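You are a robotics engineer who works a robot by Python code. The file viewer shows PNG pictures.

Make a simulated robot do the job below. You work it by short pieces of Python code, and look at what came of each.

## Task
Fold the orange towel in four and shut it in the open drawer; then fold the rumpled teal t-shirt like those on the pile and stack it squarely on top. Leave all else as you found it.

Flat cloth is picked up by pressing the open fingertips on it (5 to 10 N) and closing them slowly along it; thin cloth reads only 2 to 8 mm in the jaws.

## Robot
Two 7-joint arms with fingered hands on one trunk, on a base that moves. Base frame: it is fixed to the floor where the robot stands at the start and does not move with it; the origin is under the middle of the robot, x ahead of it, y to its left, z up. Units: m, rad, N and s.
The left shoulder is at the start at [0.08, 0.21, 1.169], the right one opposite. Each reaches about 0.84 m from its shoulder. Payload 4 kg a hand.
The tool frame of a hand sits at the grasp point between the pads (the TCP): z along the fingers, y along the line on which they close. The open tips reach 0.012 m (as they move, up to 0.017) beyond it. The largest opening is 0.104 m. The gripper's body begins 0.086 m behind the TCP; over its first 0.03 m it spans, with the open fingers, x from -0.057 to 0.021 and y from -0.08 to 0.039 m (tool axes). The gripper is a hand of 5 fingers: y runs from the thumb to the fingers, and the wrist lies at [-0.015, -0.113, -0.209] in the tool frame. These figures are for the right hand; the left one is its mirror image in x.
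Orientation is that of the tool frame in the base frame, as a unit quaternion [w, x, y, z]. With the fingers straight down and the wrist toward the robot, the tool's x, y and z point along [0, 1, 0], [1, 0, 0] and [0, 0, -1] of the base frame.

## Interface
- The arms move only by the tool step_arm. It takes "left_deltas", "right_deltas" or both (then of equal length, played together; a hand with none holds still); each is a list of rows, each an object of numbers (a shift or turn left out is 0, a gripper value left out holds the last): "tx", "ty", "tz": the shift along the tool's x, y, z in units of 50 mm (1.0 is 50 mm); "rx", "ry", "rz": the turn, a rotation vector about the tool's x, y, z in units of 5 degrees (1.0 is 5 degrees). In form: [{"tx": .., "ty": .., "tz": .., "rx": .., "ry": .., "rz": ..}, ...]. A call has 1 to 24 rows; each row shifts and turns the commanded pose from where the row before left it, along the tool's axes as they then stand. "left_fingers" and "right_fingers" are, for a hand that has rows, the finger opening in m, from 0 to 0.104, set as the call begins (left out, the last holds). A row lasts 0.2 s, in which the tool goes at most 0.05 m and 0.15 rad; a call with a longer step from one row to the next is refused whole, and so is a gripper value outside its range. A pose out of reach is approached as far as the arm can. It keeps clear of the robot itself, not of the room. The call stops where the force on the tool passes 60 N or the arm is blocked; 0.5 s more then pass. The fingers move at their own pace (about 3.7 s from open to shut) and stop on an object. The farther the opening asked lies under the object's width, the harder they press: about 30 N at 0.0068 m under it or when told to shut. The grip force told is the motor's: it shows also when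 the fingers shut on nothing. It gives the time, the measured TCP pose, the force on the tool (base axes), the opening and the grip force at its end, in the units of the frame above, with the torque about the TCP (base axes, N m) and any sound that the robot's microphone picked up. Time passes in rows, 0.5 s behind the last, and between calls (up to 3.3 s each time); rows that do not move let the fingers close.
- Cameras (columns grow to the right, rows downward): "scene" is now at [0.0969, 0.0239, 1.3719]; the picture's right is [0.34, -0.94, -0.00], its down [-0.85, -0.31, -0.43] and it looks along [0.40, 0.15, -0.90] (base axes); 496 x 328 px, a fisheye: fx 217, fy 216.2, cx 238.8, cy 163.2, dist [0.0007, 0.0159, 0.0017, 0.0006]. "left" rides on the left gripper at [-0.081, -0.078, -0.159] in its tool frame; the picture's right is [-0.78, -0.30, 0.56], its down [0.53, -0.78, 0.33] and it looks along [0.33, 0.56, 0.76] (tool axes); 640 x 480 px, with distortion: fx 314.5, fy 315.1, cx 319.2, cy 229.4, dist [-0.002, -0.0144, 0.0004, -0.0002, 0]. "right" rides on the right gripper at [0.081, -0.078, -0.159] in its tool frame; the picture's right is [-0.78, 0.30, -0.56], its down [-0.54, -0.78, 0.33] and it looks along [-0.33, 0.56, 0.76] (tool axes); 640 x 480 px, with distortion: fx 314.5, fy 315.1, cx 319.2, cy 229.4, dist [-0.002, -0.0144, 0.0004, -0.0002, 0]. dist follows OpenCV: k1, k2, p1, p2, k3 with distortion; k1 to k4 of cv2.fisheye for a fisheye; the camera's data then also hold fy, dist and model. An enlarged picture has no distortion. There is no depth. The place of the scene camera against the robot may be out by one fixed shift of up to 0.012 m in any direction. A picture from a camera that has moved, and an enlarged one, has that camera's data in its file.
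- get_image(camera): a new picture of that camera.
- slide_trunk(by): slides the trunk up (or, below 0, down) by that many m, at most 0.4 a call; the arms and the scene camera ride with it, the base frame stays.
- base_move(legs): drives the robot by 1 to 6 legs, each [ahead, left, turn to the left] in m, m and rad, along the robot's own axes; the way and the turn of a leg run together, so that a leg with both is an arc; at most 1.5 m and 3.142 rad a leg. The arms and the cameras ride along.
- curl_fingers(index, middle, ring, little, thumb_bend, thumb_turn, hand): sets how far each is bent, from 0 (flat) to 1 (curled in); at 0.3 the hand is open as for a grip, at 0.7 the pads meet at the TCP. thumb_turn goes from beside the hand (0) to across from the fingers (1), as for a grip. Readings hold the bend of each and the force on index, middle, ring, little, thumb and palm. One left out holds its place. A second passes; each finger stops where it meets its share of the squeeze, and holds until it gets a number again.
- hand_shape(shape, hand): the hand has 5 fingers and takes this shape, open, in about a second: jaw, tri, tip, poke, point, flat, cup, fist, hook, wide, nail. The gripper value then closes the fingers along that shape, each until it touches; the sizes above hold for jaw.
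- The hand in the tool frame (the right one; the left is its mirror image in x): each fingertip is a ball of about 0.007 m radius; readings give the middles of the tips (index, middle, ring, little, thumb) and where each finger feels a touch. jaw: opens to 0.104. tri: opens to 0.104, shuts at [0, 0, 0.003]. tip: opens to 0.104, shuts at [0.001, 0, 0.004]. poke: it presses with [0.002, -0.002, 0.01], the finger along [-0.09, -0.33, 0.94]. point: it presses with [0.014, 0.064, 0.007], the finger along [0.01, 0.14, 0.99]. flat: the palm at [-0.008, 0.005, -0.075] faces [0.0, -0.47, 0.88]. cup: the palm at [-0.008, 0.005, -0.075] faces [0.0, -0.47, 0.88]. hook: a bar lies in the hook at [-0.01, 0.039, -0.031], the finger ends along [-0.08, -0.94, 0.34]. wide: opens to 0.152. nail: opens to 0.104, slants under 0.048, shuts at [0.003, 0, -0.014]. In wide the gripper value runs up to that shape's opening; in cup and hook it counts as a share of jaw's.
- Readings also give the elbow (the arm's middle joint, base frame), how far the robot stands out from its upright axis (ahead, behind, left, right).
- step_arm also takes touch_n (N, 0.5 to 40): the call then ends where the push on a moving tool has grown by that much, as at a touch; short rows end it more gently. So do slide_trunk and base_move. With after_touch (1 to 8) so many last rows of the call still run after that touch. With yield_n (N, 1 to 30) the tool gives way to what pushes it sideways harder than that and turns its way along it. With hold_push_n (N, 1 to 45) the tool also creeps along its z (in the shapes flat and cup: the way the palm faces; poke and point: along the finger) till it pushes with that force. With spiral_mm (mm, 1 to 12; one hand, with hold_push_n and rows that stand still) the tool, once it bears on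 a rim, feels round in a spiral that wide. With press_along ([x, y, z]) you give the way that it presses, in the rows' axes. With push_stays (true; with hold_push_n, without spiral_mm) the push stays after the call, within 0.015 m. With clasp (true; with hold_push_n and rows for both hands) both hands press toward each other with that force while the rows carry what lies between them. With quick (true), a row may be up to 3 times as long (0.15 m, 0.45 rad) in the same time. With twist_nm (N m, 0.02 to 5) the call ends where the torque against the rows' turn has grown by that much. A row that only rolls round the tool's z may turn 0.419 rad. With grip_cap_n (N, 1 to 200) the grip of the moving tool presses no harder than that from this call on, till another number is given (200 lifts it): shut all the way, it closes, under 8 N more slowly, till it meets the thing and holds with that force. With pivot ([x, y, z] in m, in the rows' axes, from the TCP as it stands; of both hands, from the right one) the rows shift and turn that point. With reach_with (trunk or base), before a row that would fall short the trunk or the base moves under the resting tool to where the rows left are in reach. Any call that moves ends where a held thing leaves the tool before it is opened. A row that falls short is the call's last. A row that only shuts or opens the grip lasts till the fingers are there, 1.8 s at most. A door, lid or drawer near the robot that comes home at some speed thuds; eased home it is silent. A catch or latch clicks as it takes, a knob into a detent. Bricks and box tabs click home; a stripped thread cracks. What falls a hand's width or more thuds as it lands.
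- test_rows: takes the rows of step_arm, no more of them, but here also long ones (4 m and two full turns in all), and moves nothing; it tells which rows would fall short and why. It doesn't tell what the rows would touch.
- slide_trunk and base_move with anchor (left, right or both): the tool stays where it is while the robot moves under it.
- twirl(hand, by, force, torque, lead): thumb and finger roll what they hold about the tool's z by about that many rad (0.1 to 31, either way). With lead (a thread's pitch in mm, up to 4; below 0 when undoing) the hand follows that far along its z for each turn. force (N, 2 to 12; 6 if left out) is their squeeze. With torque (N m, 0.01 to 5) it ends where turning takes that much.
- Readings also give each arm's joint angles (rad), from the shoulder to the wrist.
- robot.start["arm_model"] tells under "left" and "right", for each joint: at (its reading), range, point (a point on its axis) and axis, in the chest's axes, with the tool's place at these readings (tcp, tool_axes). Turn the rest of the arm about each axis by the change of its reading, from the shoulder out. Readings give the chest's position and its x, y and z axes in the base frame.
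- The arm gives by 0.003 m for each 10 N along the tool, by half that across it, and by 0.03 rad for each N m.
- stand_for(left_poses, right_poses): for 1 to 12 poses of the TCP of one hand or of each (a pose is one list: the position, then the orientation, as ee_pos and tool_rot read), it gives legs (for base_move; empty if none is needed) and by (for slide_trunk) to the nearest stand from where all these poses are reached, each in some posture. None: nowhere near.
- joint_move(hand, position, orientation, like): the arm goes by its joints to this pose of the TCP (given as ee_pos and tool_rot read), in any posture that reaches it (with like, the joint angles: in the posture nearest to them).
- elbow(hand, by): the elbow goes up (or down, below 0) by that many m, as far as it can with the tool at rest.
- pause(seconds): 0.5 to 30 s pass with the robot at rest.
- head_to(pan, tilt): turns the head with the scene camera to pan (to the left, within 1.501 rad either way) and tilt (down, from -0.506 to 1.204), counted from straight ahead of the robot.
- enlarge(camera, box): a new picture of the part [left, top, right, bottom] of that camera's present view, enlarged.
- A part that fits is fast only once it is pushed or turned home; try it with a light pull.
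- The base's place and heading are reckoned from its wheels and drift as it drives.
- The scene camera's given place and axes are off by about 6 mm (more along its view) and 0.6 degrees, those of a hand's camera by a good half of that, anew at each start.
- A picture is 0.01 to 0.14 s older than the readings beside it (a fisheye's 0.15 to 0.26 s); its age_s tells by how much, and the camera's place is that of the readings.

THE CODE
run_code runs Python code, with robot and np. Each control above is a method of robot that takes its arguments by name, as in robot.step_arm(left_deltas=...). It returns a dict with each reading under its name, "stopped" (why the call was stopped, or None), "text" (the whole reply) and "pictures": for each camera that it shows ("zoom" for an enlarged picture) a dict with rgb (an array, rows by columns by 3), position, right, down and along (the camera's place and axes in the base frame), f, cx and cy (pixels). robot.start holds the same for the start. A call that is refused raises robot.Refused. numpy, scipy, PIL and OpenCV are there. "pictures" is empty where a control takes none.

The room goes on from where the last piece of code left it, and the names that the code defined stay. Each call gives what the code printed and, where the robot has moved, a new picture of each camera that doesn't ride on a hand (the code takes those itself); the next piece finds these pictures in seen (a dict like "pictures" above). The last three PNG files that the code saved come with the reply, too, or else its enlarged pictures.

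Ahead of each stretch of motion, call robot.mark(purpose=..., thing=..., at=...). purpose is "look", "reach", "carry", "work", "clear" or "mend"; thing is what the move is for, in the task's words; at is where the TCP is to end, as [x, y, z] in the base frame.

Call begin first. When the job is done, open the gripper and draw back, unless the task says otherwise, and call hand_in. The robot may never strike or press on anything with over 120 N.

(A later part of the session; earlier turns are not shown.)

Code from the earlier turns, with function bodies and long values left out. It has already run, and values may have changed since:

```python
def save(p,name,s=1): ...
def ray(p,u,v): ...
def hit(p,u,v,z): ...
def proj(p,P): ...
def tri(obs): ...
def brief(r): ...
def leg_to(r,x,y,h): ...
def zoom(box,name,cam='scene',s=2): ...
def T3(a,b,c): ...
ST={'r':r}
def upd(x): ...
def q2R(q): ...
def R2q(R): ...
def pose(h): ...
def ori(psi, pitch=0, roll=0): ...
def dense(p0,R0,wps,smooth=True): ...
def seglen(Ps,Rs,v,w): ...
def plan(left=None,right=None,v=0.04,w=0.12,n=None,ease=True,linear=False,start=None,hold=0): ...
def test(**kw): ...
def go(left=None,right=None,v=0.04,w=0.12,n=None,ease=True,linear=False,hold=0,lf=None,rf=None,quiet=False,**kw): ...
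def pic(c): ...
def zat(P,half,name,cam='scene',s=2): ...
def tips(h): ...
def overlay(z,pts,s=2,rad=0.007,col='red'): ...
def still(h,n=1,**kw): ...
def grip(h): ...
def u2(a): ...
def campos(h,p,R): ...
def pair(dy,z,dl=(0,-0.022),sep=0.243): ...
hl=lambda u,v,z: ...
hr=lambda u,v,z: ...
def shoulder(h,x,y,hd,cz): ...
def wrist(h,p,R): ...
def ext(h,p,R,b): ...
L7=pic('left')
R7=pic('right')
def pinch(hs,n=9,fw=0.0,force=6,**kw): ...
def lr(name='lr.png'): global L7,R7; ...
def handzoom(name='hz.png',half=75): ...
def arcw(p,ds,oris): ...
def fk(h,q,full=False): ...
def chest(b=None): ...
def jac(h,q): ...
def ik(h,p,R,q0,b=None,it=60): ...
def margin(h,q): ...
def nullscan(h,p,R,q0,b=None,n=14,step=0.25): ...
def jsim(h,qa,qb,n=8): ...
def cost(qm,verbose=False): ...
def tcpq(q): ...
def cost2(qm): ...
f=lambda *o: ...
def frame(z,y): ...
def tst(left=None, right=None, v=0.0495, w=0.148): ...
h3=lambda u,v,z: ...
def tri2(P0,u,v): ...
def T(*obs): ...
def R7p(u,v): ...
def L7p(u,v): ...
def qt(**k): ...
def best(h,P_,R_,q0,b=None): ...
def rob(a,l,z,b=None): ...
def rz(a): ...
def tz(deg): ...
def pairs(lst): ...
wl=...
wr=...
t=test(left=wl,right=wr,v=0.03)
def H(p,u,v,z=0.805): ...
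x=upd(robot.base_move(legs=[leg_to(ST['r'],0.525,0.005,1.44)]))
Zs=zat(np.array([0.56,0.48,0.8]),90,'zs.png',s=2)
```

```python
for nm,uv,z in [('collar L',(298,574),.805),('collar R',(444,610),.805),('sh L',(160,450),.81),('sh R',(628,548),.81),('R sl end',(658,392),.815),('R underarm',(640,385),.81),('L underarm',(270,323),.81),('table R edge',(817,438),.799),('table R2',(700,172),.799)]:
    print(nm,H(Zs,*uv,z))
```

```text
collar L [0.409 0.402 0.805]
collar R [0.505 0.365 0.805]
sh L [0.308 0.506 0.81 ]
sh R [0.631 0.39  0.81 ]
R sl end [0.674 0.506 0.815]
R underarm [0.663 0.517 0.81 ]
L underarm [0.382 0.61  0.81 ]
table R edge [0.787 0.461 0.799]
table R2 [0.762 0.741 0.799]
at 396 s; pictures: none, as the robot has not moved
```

```python
pl,Rl=pose('left'); pr,Rr=pose('right')
robot.mark(purpose='clear',thing='teal t-shirt',at=[0.60,0.36,0.92])
go(left=[(pl+[-0.008,0.0,-0.022],Rl)],right=[(pr+[0,0,-0.022],Rr)],n=5,ease=False,lf=0.045,rf=0.045,hold=1)
pl,Rl=pose('left'); pr,Rr=pose('right')
wl=[(pl+[-0.012,-0.01,0.05],Rl),(np.array([0.38,0.58,0.93]),ori(0.8,20,-12)),(np.array([0.325,0.44,0.90]),ori(0.75,8,-5))]
wr=[(pr+[0.012,-0.01,0.05],Rr),(np.array([0.68,0.55,0.93]),ori(1.65,18,15)),(np.array([0.615,0.375,0.90]),ori(1.7,8,5))]
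t=test(left=wl,right=wr,v=0.04)
if 'every row is in reach' in t['text']:
    robot.mark(purpose='reach',thing='teal t-shirt',at=[0.59,0.39,0.815])
    x=go(left=wl,right=wr,v=0.04); print(np.round(x['left_joint angles'],2),np.round(x['right_joint angles'],2),x['left_elbow'],x['right_elbow'])
    Zs=zat(np.array([0.53,0.52,0.8]),80,'zs.png',s=2); lr()
```

```text
{'t': 398.6, 'stopped': None, 'left_ee_pos': [0.4851, 0.7361, 0.833], 'left_ft_force': [-0.6, -2.2, -0.9], 'left_opening': 0.0449, 'right_ee_pos': [0.7239, 0.7283, 0.8321], 'right_ft_force': [-2.2, -1.1, 0.0], 'right_opening': 0.0453, 'robot x, y, heading': [0.5235, 0.0063, 1.443]}
  > left joints allow a turn about the tool's z of: [0.0, -0.524]
  > right joints allow a turn about the tool's z of: [0.0, -0.349]
left err [-0.0003 -0.0009  0.0008] roterr 0.2 rows 6
right err [-0.0008 -0.0004  0.0005] roterr 0.1 rows 6
13 rows: every row is in reach
left fingertips at the last pose, as now bent (base frame): [[0.35, 0.456, 0.899], [0.339, 0.469, 0.898], [0.327, 0.482, 0.901], [0.317, 0.494, 0.911], [0.303, 0.421, 0.892]]
right fingertips at the last pose, as now bent (base frame): [[0.604, 0.404, 0.9], [0.621, 0.406, 0.899], [0.637, 0.408, 0.901], [0.654, 0.411, 0.912], [0.618, 0.346, 0.892]]
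{'t': 402.2, 'stopped': None, 'left_ee_pos': [0.324, 0.4399, 0.8991], 'left_ft_force': [-1.4, -2.3, -0.2], 'left_opening': 0.0453, 'right_ee_pos': [0.614, 0.3747, 0.8993], 'right_ft_force': [0.4, -2.7, -0.1], 'right_opening': 0.0453, 'robot x, y, heading': [0.5235, 0.0063, 1.443]}
  > left joints allow a turn about the tool's z of: [2.967, -1.92]
  > right joints allow a turn about the tool's z of: [1.047, -4.363]
left err [-0.001  -0.0001 -0.0009] roterr 0.3 rows 13
right err [-0.001  -0.0003 -0.0007] roterr 0.3 rows 13
[ 1.73  0.73 -1.58  1.9   1.28 -1.21 -0.64] [ 0.14 -0.19 -0.62  2.19 -0.17 -1.24  0.18] [0.129, 0.086, 1.005] [0.736, -0.013, 0.937]
at 402 s; pictures: scene, zs.png, lr.png
```

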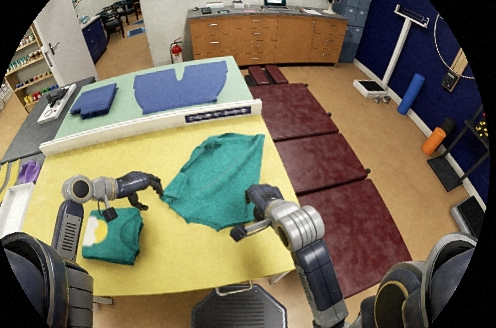

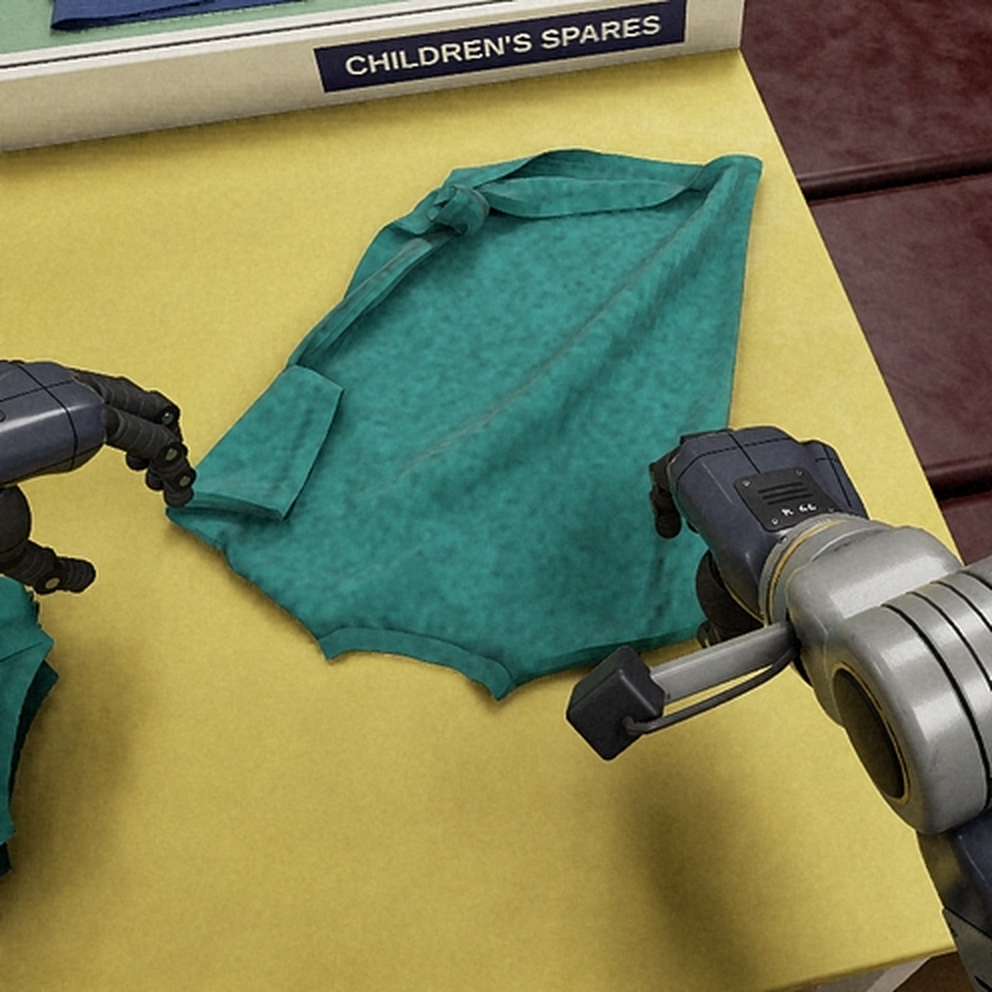

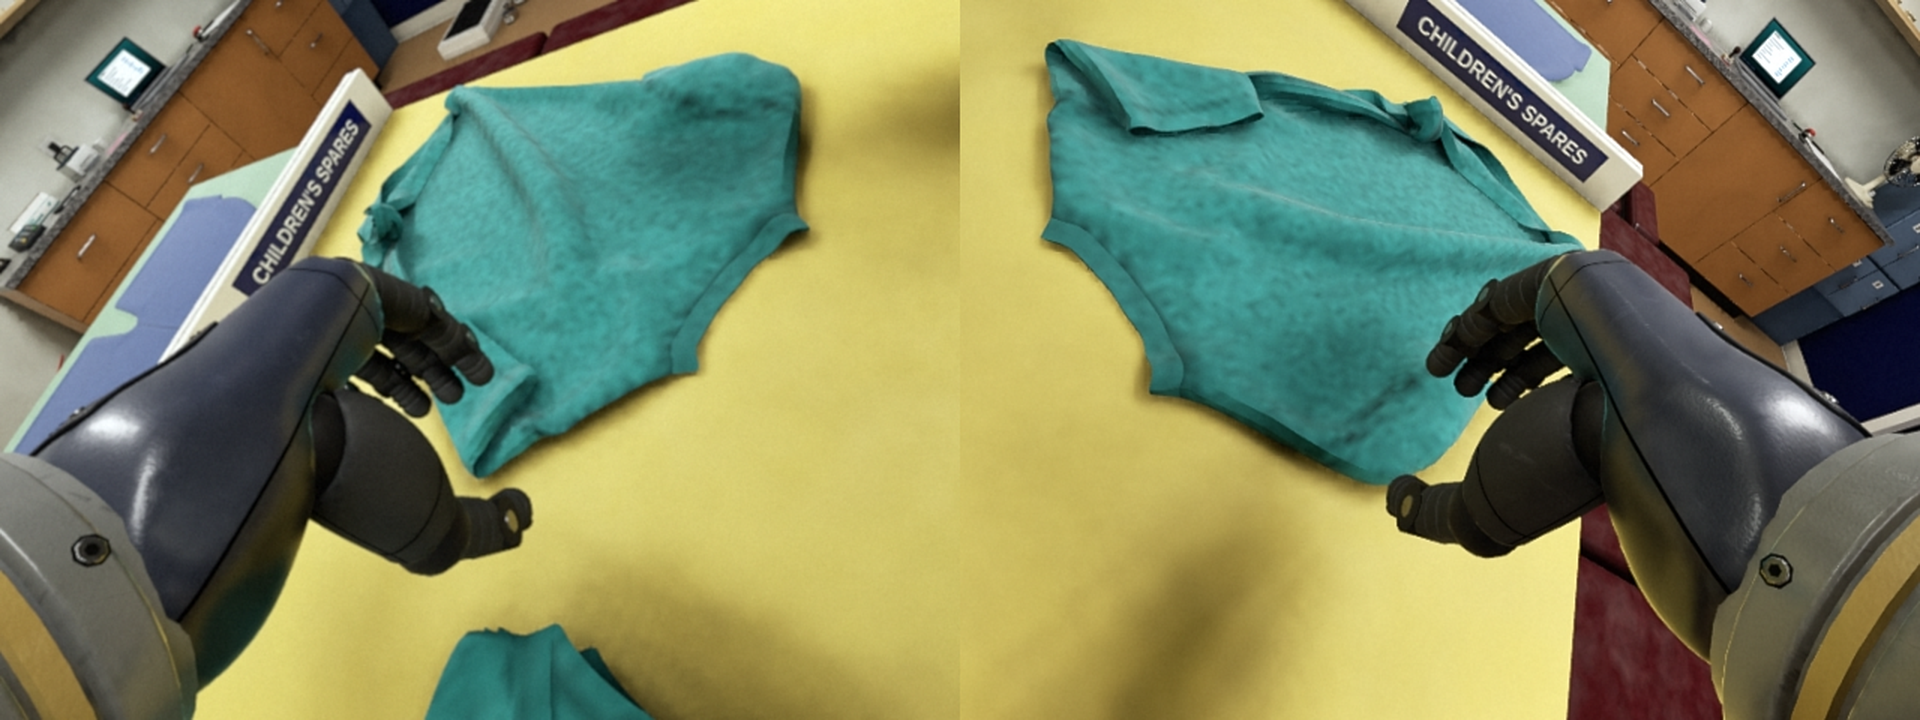

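```python
def HL(u,v,z=0.803): return hit(L7,u/1.5,v/1.5,z).round(3)
def HR(u,v,z=0.803): return hit(R7,(u-960)/1.5,v/1.5,z).round(3)
print('collar L',T(L7p(697,373),R7p(1042,236)),'collar R',T(L7p(809,229),R7p(1150,393)))
print('L corner',T(L7p(476,476),R7p(1050,46)),'cuff b',T(L7p(531,375),R7p(1128,131)))
for uv in [(671,374),(620,402),(580,425),(545,438),(510,460)]: print('L',HL(*uv))
for uv in [(1185,397),(1240,420),(1290,447),(1340,472),(1385,486)]: print('R',HR(*uv))
print('pile collar tips',HL(557,626,0.85),HL(467,632,0.85))
```

```text
collar L (array([0.4093, 0.3991, 0.8015]), [0.0023, 0.0023]) collar R (array([0.5043, 0.3613, 0.8051]), [0.0016, 0.0016])
L corner (array([0.3139, 0.5018, 0.8129]), [0.0021, 0.0021]) cuff b (array([0.384 , 0.4888, 0.8123]), [0.0013, 0.0013])
L [0.405 0.409 0.803]
L [0.382 0.432 0.803]
L [0.363 0.451 0.803]
L [0.35  0.47  0.803]
L [0.331 0.487 0.803]
R [0.517 0.372 0.803]
R [0.546 0.377 0.803]
R [0.575 0.38  0.803]
R [0.606 0.384 0.803]
R [0.633 0.392 0.803]
pile collar tips [0.269 0.406 0.85 ] [0.248 0.444 0.85 ]
at 402 s; pictures: none, as the robot has not moved
```

```python
def U(a): return np.array([np.cos(a),np.sin(a),0.])
EL=np.array([0.373,0.441,0]); ER=np.array([0.567,0.379,0])
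RL=ori(0.80,5,0); RR=ori(1.68,5,0)
GL=EL+0.009*U(0.8)+[0,0,0.815]; GR=ER+0.009*U(1.68)+[0,0,0.815]
print(np.linalg.norm(GL-GR),np.linalg.norm(campos('left',GL,RL)-campos('right',GR,RR)))
hv=(GR-GL)/2
up=[(np.array([0.475,0.44,0.90]),ori(0.8,8,0),ori(1.68,8,0)),(np.array([0.51,0.52,1.03]),ori(0.85,15,-5),ori(1.62,15,5)),(np.array([0.53,0.56,1.13]),ori(0.85,22,-8),ori(1.62,22,8))]
wl=[(GL+[0,0,0.02],RL),(GL,RL)]+[(m-hv,a) for m,a,b in up]; wr=[(GR+[0,0,0.02],RR),(GR,RR)]+[(m+hv,b) for m,a,b in up]
print(qt(left=wl,right=wr))
for h,w_ in(('left',wl),('right',wr)):
    q=np.array(ST['r'][h+'_joint angles'])
    for P_,R_ in w_:
        q,e,el=ik(h,P_,R_,q); print(h,P_.round(2),q.round(2),round(margin(h,q).min(),2),el.round(2))
```

```text
0.19600131920619493 0.12745663098250504
(True, 'every row is in reach\n')
left [0.38 0.45 0.84] [ 1.71  0.56 -1.82  1.88  0.86 -1.03 -0.48] 0.15 [0.16 0.09 0.98]
left [0.38 0.45 0.82] [ 1.74  0.55 -1.87  1.83  0.86 -0.98 -0.52] 0.12 [0.17 0.09 0.98]
left [0.38 0.47 0.9 ] [ 1.52  0.59 -1.54  1.95  0.93 -1.17 -0.41] 0.35 [0.16 0.12 0.98]
left [0.42 0.55 1.03] [ 1.    0.89 -1.04  1.81  1.13 -1.24 -0.13] 0.76 [0.14 0.24 1.03]
left [0.44 0.59 1.13] [ 0.84  1.11 -0.86  1.66  1.29 -1.23 -0.07] 0.77 [0.14 0.3  1.08]
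right [0.57 0.39 0.84] [ 0.07 -0.07 -0.8   1.9  -0.39 -1.2   0.49] 0.66 [0.75 0.02 0.93]
right [0.57 0.39 0.82] [ 0.08 -0.1  -0.79  1.85 -0.4  -1.12  0.5 ] 0.71 [0.75 0.01 0.93]
right [0.57 0.41 0.9 ] [ 0.06  0.12 -0.84  2.   -0.31 -1.39  0.51] 0.57 [0.76 0.08 0.93]
right [0.6  0.49 1.03] [ 0.09  0.57 -0.68  2.01  0.03 -1.6   0.53] 0.41 [0.79 0.2  0.97]
right [0.62 0.53 1.13] [ 0.09  0.84 -0.54  1.95  0.21 -1.64  0.5 ] 0.36 [0.8  0.27 1.02]
at 402 s; pictures: scene
```

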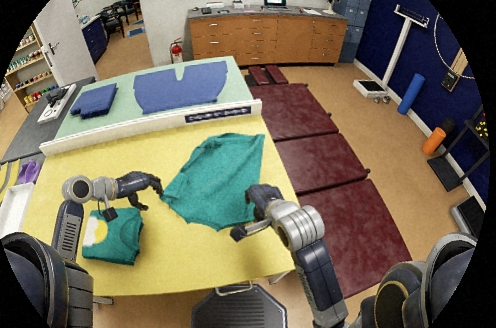

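```python
robot.mark(purpose='reach',thing='teal t-shirt',at=GR.tolist())
go(left=[(GL+[-0.01,0,0.04],RL),(GL+[0,0,0.012],RL)],right=[(GR+[0.01,0,0.04],RR),(GR+[0,0,0.012],RR)],v=0.03,lf=0.036,rf=0.036)
go(left=[(GL-[0,0,0.012],RL)],right=[(GR-[0,0,0.012],RR)],v=0.006,ease=False,touch_n=5)
print(tips('left').round(3),tips('right').round(3),ST['r']['left_finger forces'],ST['r']['right_finger forces'])
handzoom()
```

```text
{'t': 404.3, 'stopped': None, 'left_ee_pos': [0.3785, 0.4493, 0.8268], 'left_ft_force': [-0.5, -1.8, -0.7], 'left_opening': 0.0366, 'right_ee_pos': [0.5666, 0.3884, 0.827], 'right_ft_force': [0.0, -3.3, -0.2], 'right_opening': 0.0361, 'robot x, y, heading': [0.5235, 0.0063, 1.443]}
  > left joints allow a turn about the tool's z of: [3.316, -2.269]
  > right joints allow a turn about the tool's z of: [1.222, -4.189]
left err [-0.0008  0.0018 -0.0002] roterr 0.3 rows 5
right err [0.0006 0.0005 0.    ] roterr 0.3 rows 5
{'t': 405.7, 'stopped': "stopped in row 5 (right hand): the force on the tool changed by as much as was asked; the commanded pose now lies on the row's line, as far along as the tool got", 'left_ee_pos': [0.3795, 0.4476, 0.8146], 'left_ft_force': [-1.6, -2.3, -0.7], 'left_opening': 0.0368, 'right_ee_pos': [0.567, 0.3884, 0.8148], 'right_ft_force': [-0.6, 0.2, 4.7], 'right_opening': 0.0352, 'robot x, y, heading': [0.5235, 0.0063, 1.443]}
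  > left joints allow a turn about the tool's z of: [3.316, -2.269]
  > right joints allow a turn about the tool's z of: [1.222, -4.189]
  > stopped in row 5 (right hand): the force on the tool changed by as much as was asked; the commanded pose now lies on the row's line, as far along as the tool got
left err [0.0002 0.0001 0.0116] roterr 0.4 rows 5
right err [0.001  0.0005 0.0118] roterr 0.3 rows 5
[[0.401 0.462 0.813]
 [0.389 0.474 0.813]
 [0.378 0.485 0.818]
 [0.368 0.497 0.83 ]
 [0.362 0.429 0.81 ]] [[0.559 0.413 0.813]
 [0.575 0.415 0.812]
 [0.591 0.416 0.817]
 [0.606 0.42  0.83 ]
 [0.569 0.363 0.81 ]] [0.1, 0.0, 0.1, 0.1, 0.0, 0.0] [0.0, 0.0, 0.0, 0.0, 2.5, 0.0]
at 406 s; pictures: scene, hz.png
```

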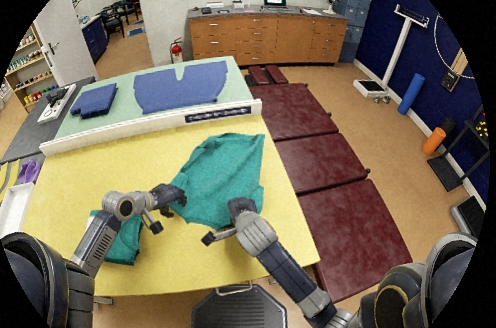

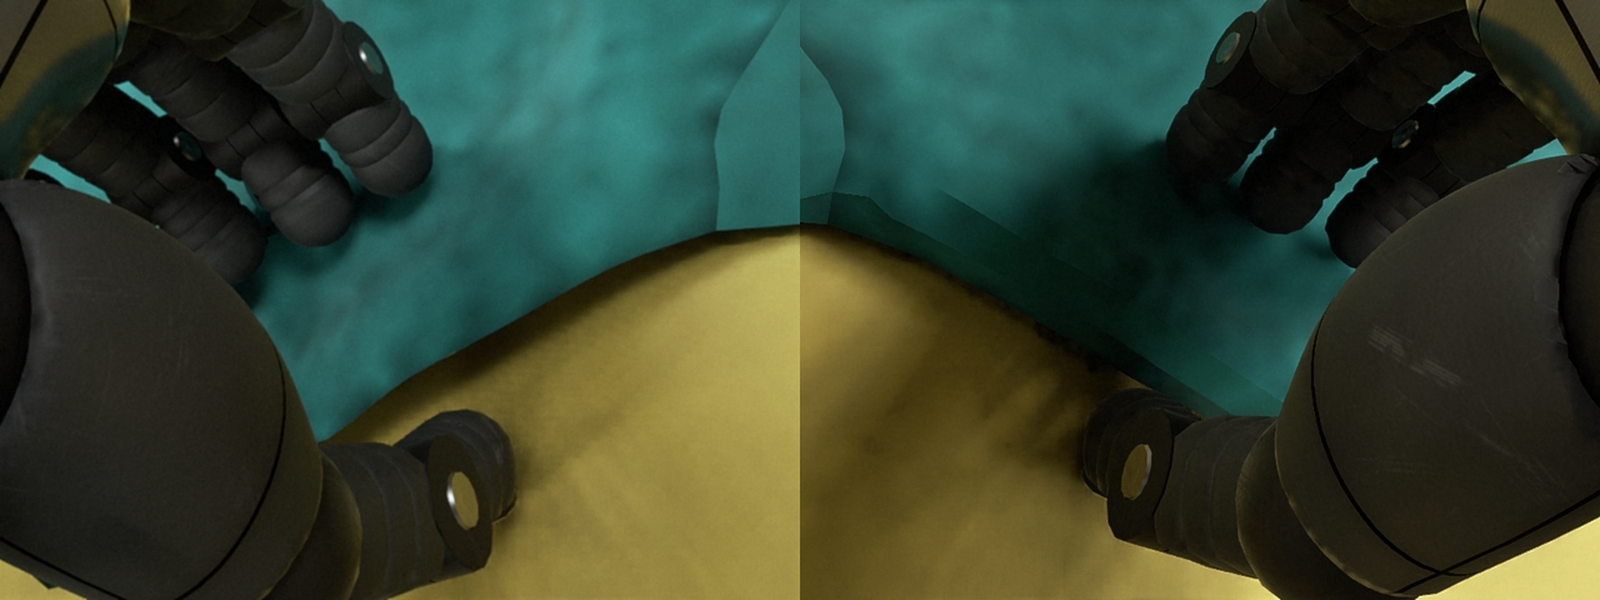

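```python
still(['left','right'],2,hold_push_n=6)
still(['left','right'],1,left_fingers=0.0,right_fingers=0.0,hold_push_n=6)
handzoom()
```

```text
{'t': 406.6, 'stopped': None, 'left_ee_pos': [0.3798, 0.4476, 0.8142], 'left_ft_force': [-2.5, -2.3, 7.6], 'left_opening': 0.0373, 'right_ee_pos': [0.5666, 0.3881, 0.8147], 'right_ft_force': [-0.4, 0.3, 4.8], 'right_opening': 0.0357, 'robot x, y, heading': [0.5235, 0.0063, 1.443]}
  > left joints allow a turn about the tool's z of: [3.316, -2.269]
  > right joints allow a turn about the tool's z of: [1.222, -4.189]
{'t': 408.9, 'stopped': None, 'left_ee_pos': [0.3799, 0.4482, 0.814], 'left_ft_force': [-1.5, -1.1, 4.6], 'left_opening': 0.0, 'right_ee_pos': [0.5664, 0.3885, 0.8134], 'right_ft_force': [1.7, -1.6, 3.8], 'right_opening': 0.0, 'robot x, y, heading': [0.5235, 0.0063, 1.443]}
  > left joints allow a turn about the tool's z of: [3.316, -2.269]
  > right joints allow a turn about the tool's z of: [1.222, -4.189]
at 409 s; pictures: scene, hz.png
```

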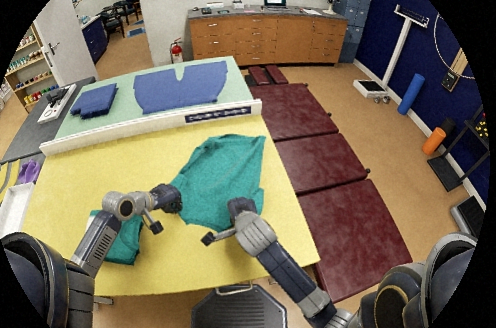

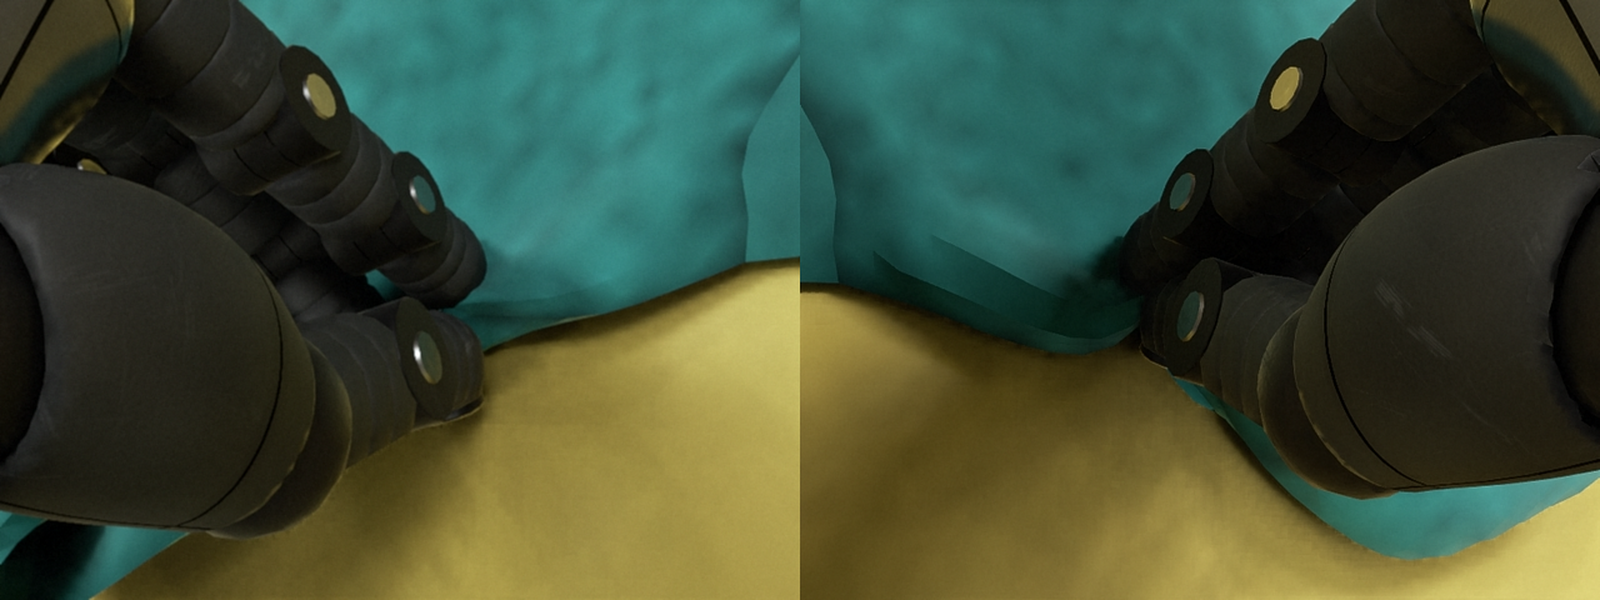

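```python
pl,Rl=pose('left'); pr,Rr=pose('right')
robot.mark(purpose='carry',thing='teal t-shirt',at=[0.33,0.35,0.82])
go(left=[(pl+[0.001,0.005,0.04],Rl)],right=[(pr+[0.002,0.005,0.04],Rr)],v=0.015)
handzoom(half=90)
```

```text
{'t': 410.5, 'stopped': None, 'left_ee_pos': [0.3804, 0.4534, 0.8506], 'left_ft_force': [-1.5, -2.1, -1.0], 'left_opening': 0.0, 'right_ee_pos': [0.5682, 0.393, 0.8524], 'right_ft_force': [-0.7, -2.6, -0.3], 'right_opening': 0.0, 'robot x, y, heading': [0.5235, 0.0063, 1.443]}
  > left joints allow a turn about the tool's z of: [3.316, -2.269]
  > right joints allow a turn about the tool's z of: [1.047, -4.189]
left err [-0.0005  0.0002 -0.0034] roterr 0.3 rows 5
right err [-0.0002 -0.0005 -0.001 ] roterr 0.0 rows 5
at 410 s; pictures: scene, hz.png
```

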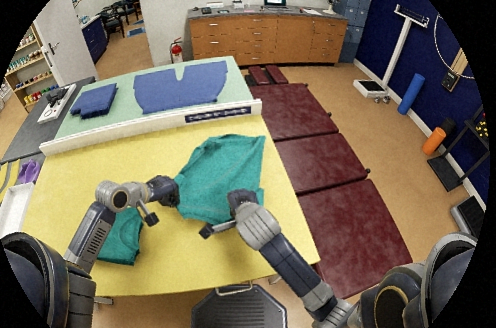

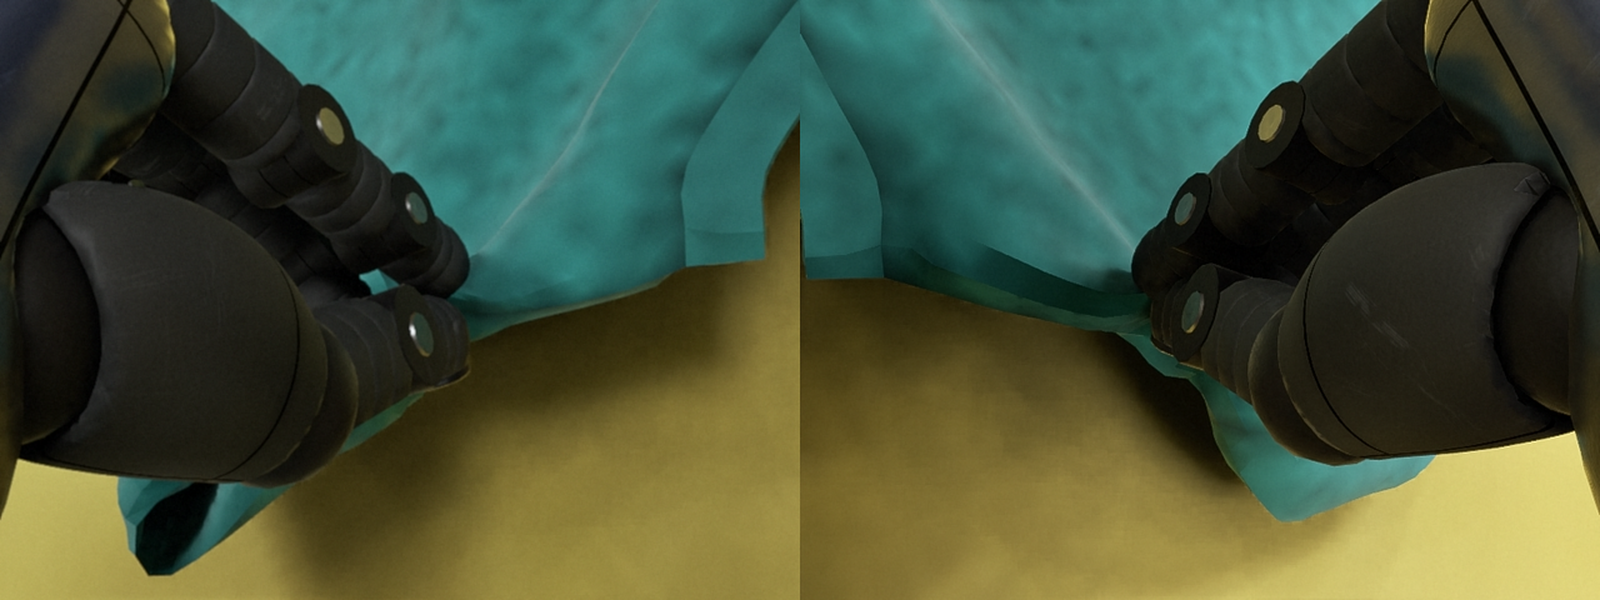

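```python
hv=(pose('right')[0]-pose('left')[0])/2; hv[2]=0; print(hv)
up=[(np.array([0.485,0.46,0.92]),ori(0.85,5,0),ori(1.65,5,0)),(np.array([0.52,0.54,1.03]),ori(0.9,8,-3),ori(1.6,8,3)),(np.array([0.54,0.58,1.13]),ori(0.95,12,-5),ori(1.55,12,5))]
wl=[(m-hv,a) for m,a,b in up]; wr=[(m+hv,b) for m,a,b in up]
t=test(left=wl,right=wr,v=0.035)
if 'every row is in reach' in t['text']:
    x=go(left=wl,right=wr,v=0.035); print(np.round(x['left_joint angles'],2),np.round(x['right_joint angles'],2))
    x=upd(robot.slide_trunk(by=0.15)); brief(x)
```

```text
[ 0.0939 -0.0302  0.    ]
11 rows: every row is in reach
left fingertips at the last pose, as now bent (base frame): [[0.455, 0.609, 1.127], [0.437, 0.617, 1.127], [0.422, 0.625, 1.128], [0.41, 0.635, 1.139], [0.442, 0.603, 1.125]]
right fingertips at the last pose, as now bent (base frame): [[0.627, 0.552, 1.127], [0.645, 0.55, 1.125], [0.66, 0.549, 1.128], [0.677, 0.549, 1.139], [0.634, 0.546, 1.127]]
{'t': 413.8, 'stopped': None, 'left_ee_pos': [0.4448, 0.6087, 1.1302], 'left_ft_force': [0.3, -2.0, -1.5], 'left_opening': 0.0, 'right_ee_pos': [0.6329, 0.5499, 1.1303], 'right_ft_force': [0.5, -0.9, -2.4], 'right_opening': 0.0, 'robot x, y, heading': [0.5235, 0.0063, 1.443]}
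  > left joints allow a turn about the tool's z of: [1.745, -2.618]
  > right joints allow a turn about the tool's z of: [0.524, -2.793]
left err [-0.0013 -0.0015  0.0002] roterr 0.2 rows 11
right err [-0.001   0.0001  0.0003] roterr 0.4 rows 11
[ 0.77  1.32 -0.98  1.58  1.23 -1.28  0.16] [-0.02  0.99 -0.45  1.76  0.18 -1.82  0.49]
{'t': 416.6, 'stopped': None, 'left_ee_pos': [0.4451, 0.6099, 1.2798], 'left_ft_force': [0.1, -1.3, -1.4], 'left_opening': 0.0, 'right_ee_pos': [0.6331, 0.5507, 1.2792], 'right_ft_force': [0.0, -1.6, -1.8], 'right_opening': 0.0, 'robot x, y, heading': [0.5235, 0.0063, 1.443]}
at 417 s; pictures: scene
```

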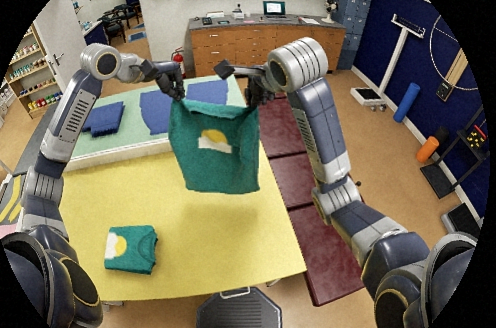

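```python
Zs=zat(np.array([0.54,0.58,1.05]),80,'zs.png',s=2); lr()
```

```text
at 418 s; pictures: zs.png, lr.png
```

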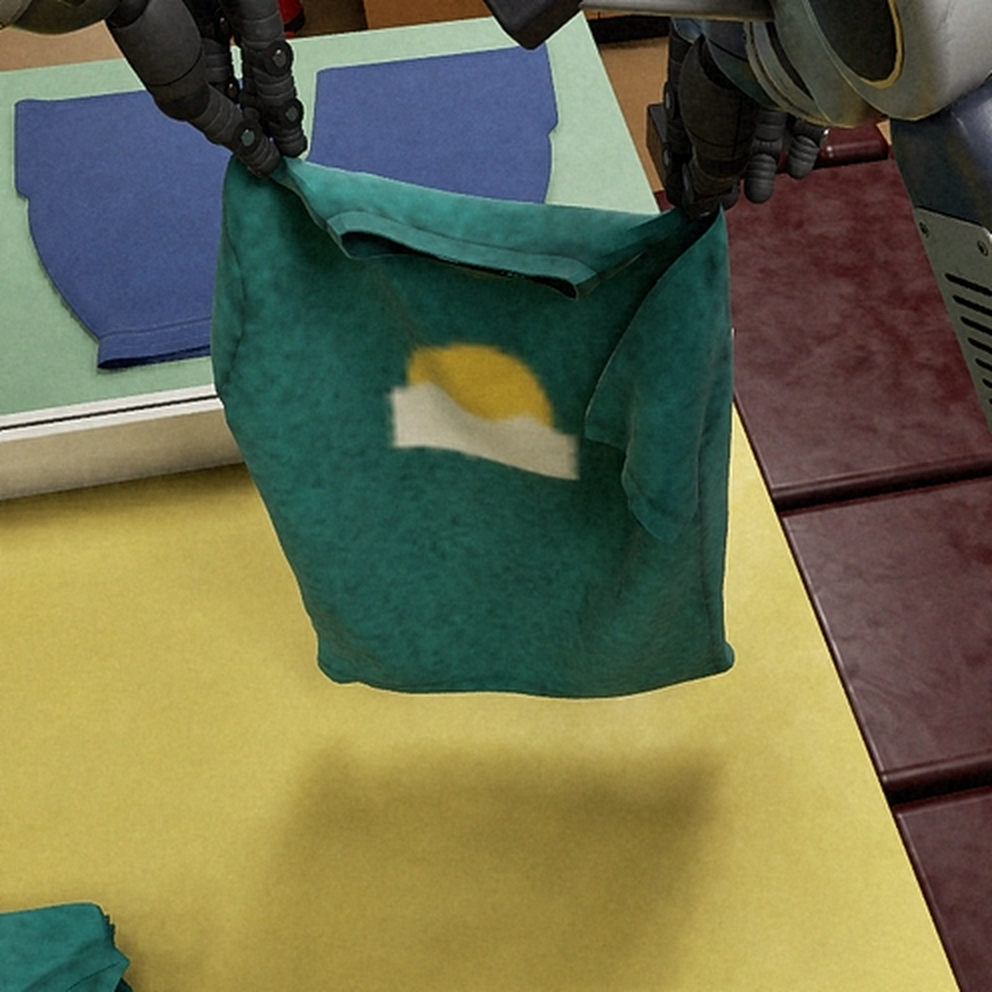

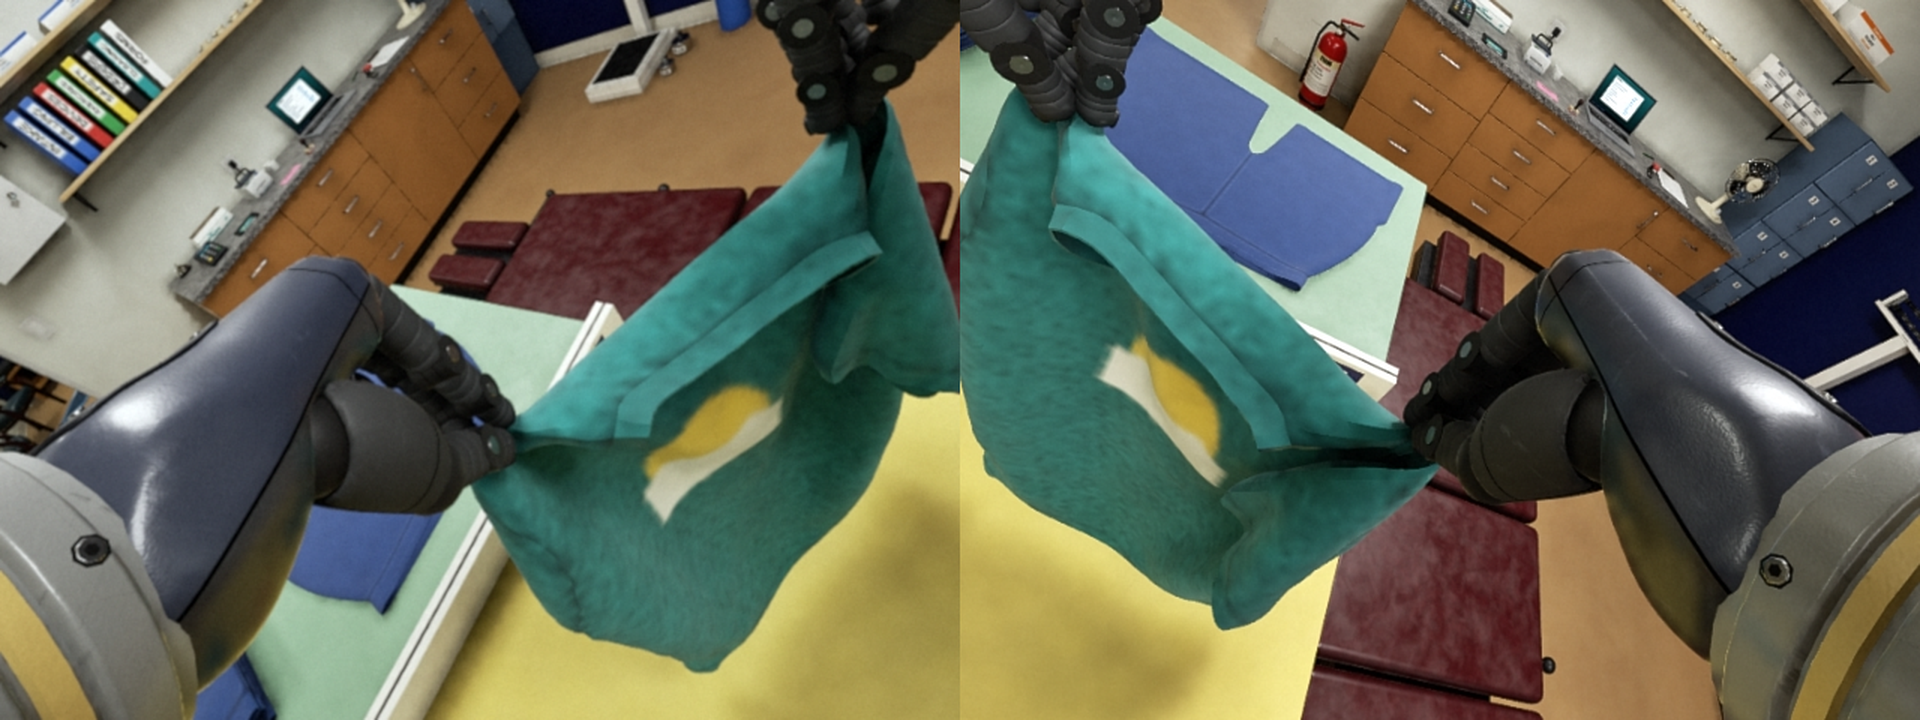

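```python
print('hem L',T((Zs,322,673),R7p(988,470)),T((Zs,322,673),L7p(712,670)))
print('hem R',T((Zs,733,660),L7p(897,400)))
print('sleeve tip',T((Zs,672,541),R7p(1228,628)),T((Zs,587,437),R7p(1224,495)))
print('print',T((Zs,393,445),R7p(1098,377)),T((Zs,578,478),L7p(781,420)))
Z2=zoom([170,150,280,215],'z2.png','scene',2)
```

```text
hem L (array([0.3968, 0.5877, 0.8761]), [0.0066, 0.0066]) (array([0.3983, 0.5749, 0.9016]), [0.0029, 0.0029])
hem R (array([0.6734, 0.5309, 0.9395]), [0.0061, 0.0061])
sleeve tip (array([0.6157, 0.4929, 1.1175]), [0.0002, 0.0002]) (array([0.5792, 0.5465, 1.1432]), [0.0005, 0.0005])
print (array([0.4723, 0.609 , 1.0824]), [0.0021, 0.0021]) (array([0.5734, 0.5714, 1.0804]), [0.0022, 0.0022])
at 418 s; pictures: z2.png
```

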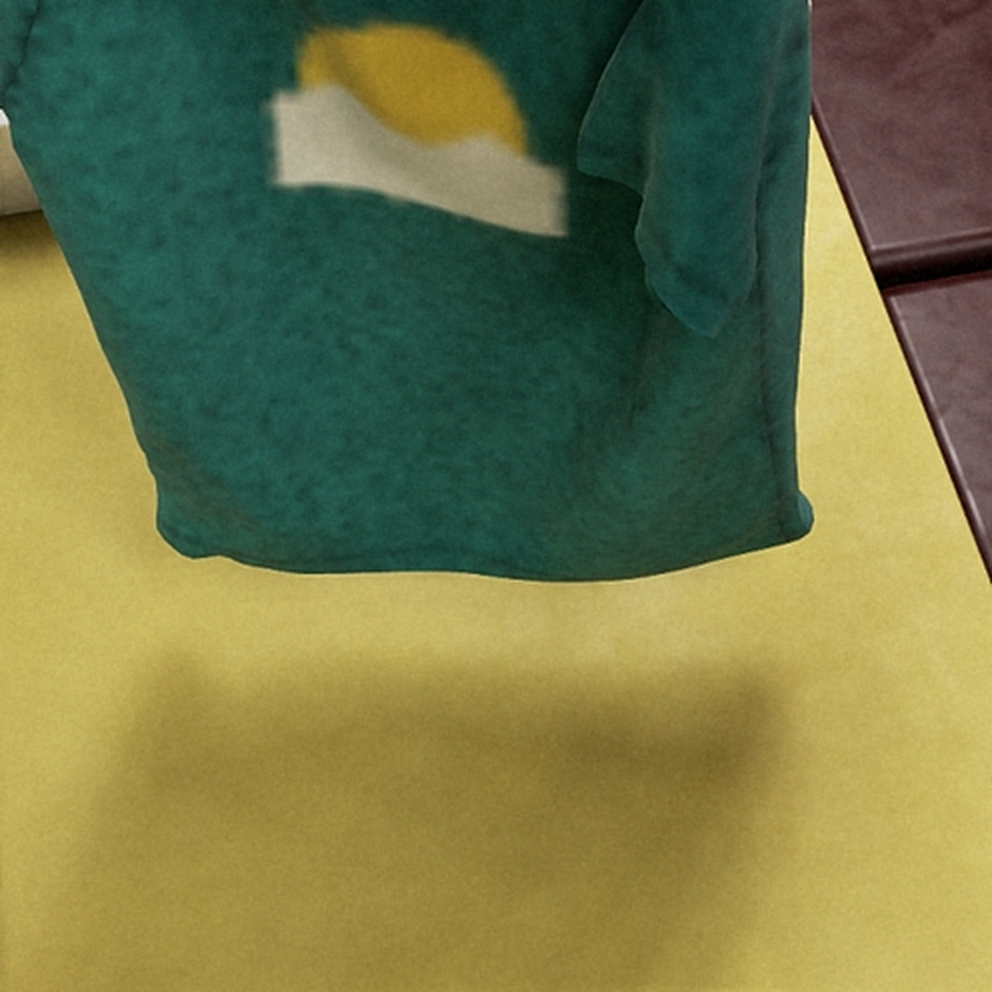

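```python
x=upd(robot.base_move(legs=[leg_to(ST['r'],0.24,0.0,0.82)])); brief(x)
pl,Rl=pose('left'); pr,Rr=pose('right'); print(pl,pr)
d_=np.linalg.norm(pl-pr)
def two(mx,my,z,az,d=d_):  # az: azimuth of the back side normal; left hand is to its left
    n=np.array([-np.sin(az),np.cos(az),0]); m=np.array([mx,my,z]); return m+n*d/2,m-n*d/2
a,b=two(0.68,0.44,1.27,0.3); a2,b2_=two(0.77,0.425,1.26,-0.05)
wl=[(a,ori(0.15,18,-5)),(a2,ori(0.05,22,-5))]; wr=[(b,ori(1.45,10,8)),(b2_,ori(1.85,8,10))]
t=test(left=wl,right=wr,v=0.025,w=0.11)
for h,w_ in(('left',wl),('right',wr)):
    q=np.array(ST['r'][h+'_joint angles'])
    for P_,R_ in w_:
        q,e,el=ik(h,P_,R_,q); print(h,P_.round(2),q.round(2),round(margin(h,q).min(),2),el.round(2))
```

```text
{'t': 420.6, 'stopped': None, 'left_ee_pos': [0.5353, 0.5345, 1.28], 'left_ft_force': [0.1, -0.5, -0.3], 'left_opening': 0.0, 'right_ee_pos': [0.6527, 0.3764, 1.2792], 'right_ft_force': [-2.9, -1.1, -0.2], 'right_opening': 0.0, 'robot x, y, heading': [0.2443, -0.0008, 0.814]}
[0.5353 0.5345 1.28  ] [0.6527 0.3764 1.2792]
12 rows: every row is in reach
left fingertips at the last pose, as now bent (base frame): [[0.781, 0.517, 1.259], [0.774, 0.534, 1.257], [0.771, 0.552, 1.258], [0.769, 0.567, 1.269], [0.768, 0.521, 1.256]]
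right fingertips at the last pose, as now bent (base frame): [[0.754, 0.327, 1.259], [0.772, 0.331, 1.255], [0.788, 0.334, 1.256], [0.804, 0.34, 1.266], [0.763, 0.325, 1.258]]
left [0.65 0.53 1.27] [ 0.48  1.33 -0.97  1.2   1.28 -1.06 -0.11] 0.83 [0.21 0.49 1.3 ]
left [0.77 0.52 1.26] [ 0.09  1.44 -0.9   0.62  1.42 -0.89 -0.47] 0.58 [0.32 0.45 1.32]
right [0.71 0.35 1.27] [ 0.22  1.01 -0.27  1.55  0.79 -1.74 -0.14] 0.27 [0.66 0.05 1.2 ]
right [0.77 0.33 1.26] [ 0.31  1.19 -0.24  1.06  1.07 -1.83 -0.66] 0.18 [0.69 0.04 1.25]
at 421 s; pictures: scene
```

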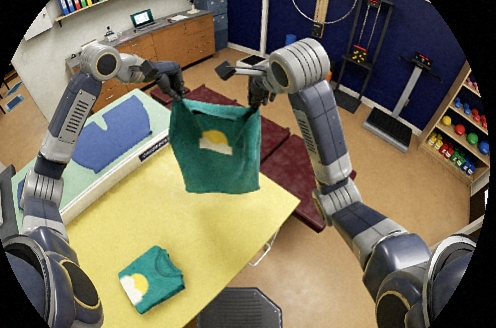

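```python
wl=[(a,ori(0.05,20,2)),(a2,ori(-0.25,26,12))]; wr=[(b,ori(1.45,10,8)),(b2_,ori(1.85,10,12))]
t=test(left=wl,right=wr,v=0.025,w=0.11); print(ext('left',*wl[-1],(0.2443,0,0.814,1.38)))
if 'every row is in reach' in t['text']:
    x=go(left=wl,right=wr,v=0.025,w=0.11); print(np.round(x['left_joint angles'],2),np.round(x['right_joint angles'],2))
```

```text
12 rows: every row is in reach
left fingertips at the last pose, as now bent (base frame): [[0.78, 0.516, 1.258], [0.776, 0.535, 1.26], [0.776, 0.551, 1.265], [0.775, 0.564, 1.28], [0.769, 0.524, 1.255]]
right fingertips at the last pose, as now bent (base frame): [[0.754, 0.327, 1.259], [0.772, 0.331, 1.255], [0.787, 0.334, 1.255], [0.805, 0.34, 1.264], [0.763, 0.325, 1.258]]
0.552
{'t': 426.4, 'stopped': None, 'left_ee_pos': [0.7737, 0.523, 1.2596], 'left_ft_force': [0.1, -0.7, -2.1], 'left_opening': 0.0, 'right_ee_pos': [0.7631, 0.3261, 1.261], 'right_ft_force': [-0.4, 1.5, -0.2], 'right_opening': 0.0, 'robot x, y, heading': [0.2439, -0.0008, 0.814]}
  > left joints allow a turn about the tool's z of: [0.349, -2.094]
  > right joints allow a turn about the tool's z of: [2.793, -0.698]
left err [-0.0012 -0.0003 -0.0004] roterr 0.2 rows 12
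right err [-0.002  -0.0006  0.001 ] roterr 0.2 rows 12
[ 0.13  1.37 -0.87  0.73  1.44 -0.85 -0.8 ] [ 0.29  1.17 -0.16  1.06  1.06 -1.86 -0.68]
at 427 s; pictures: scene
```

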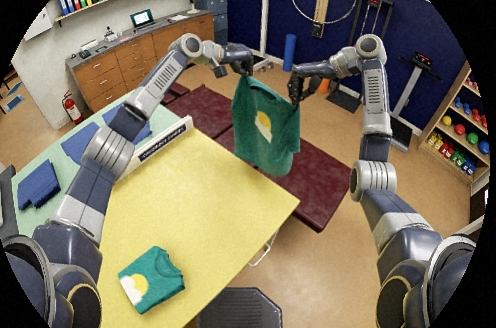

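```python
Zs=zat(np.array([0.77,0.425,1.05]),70,'zs.png',s=2); lr()
```

```text
at 428 s; pictures: zs.png, lr.png
```

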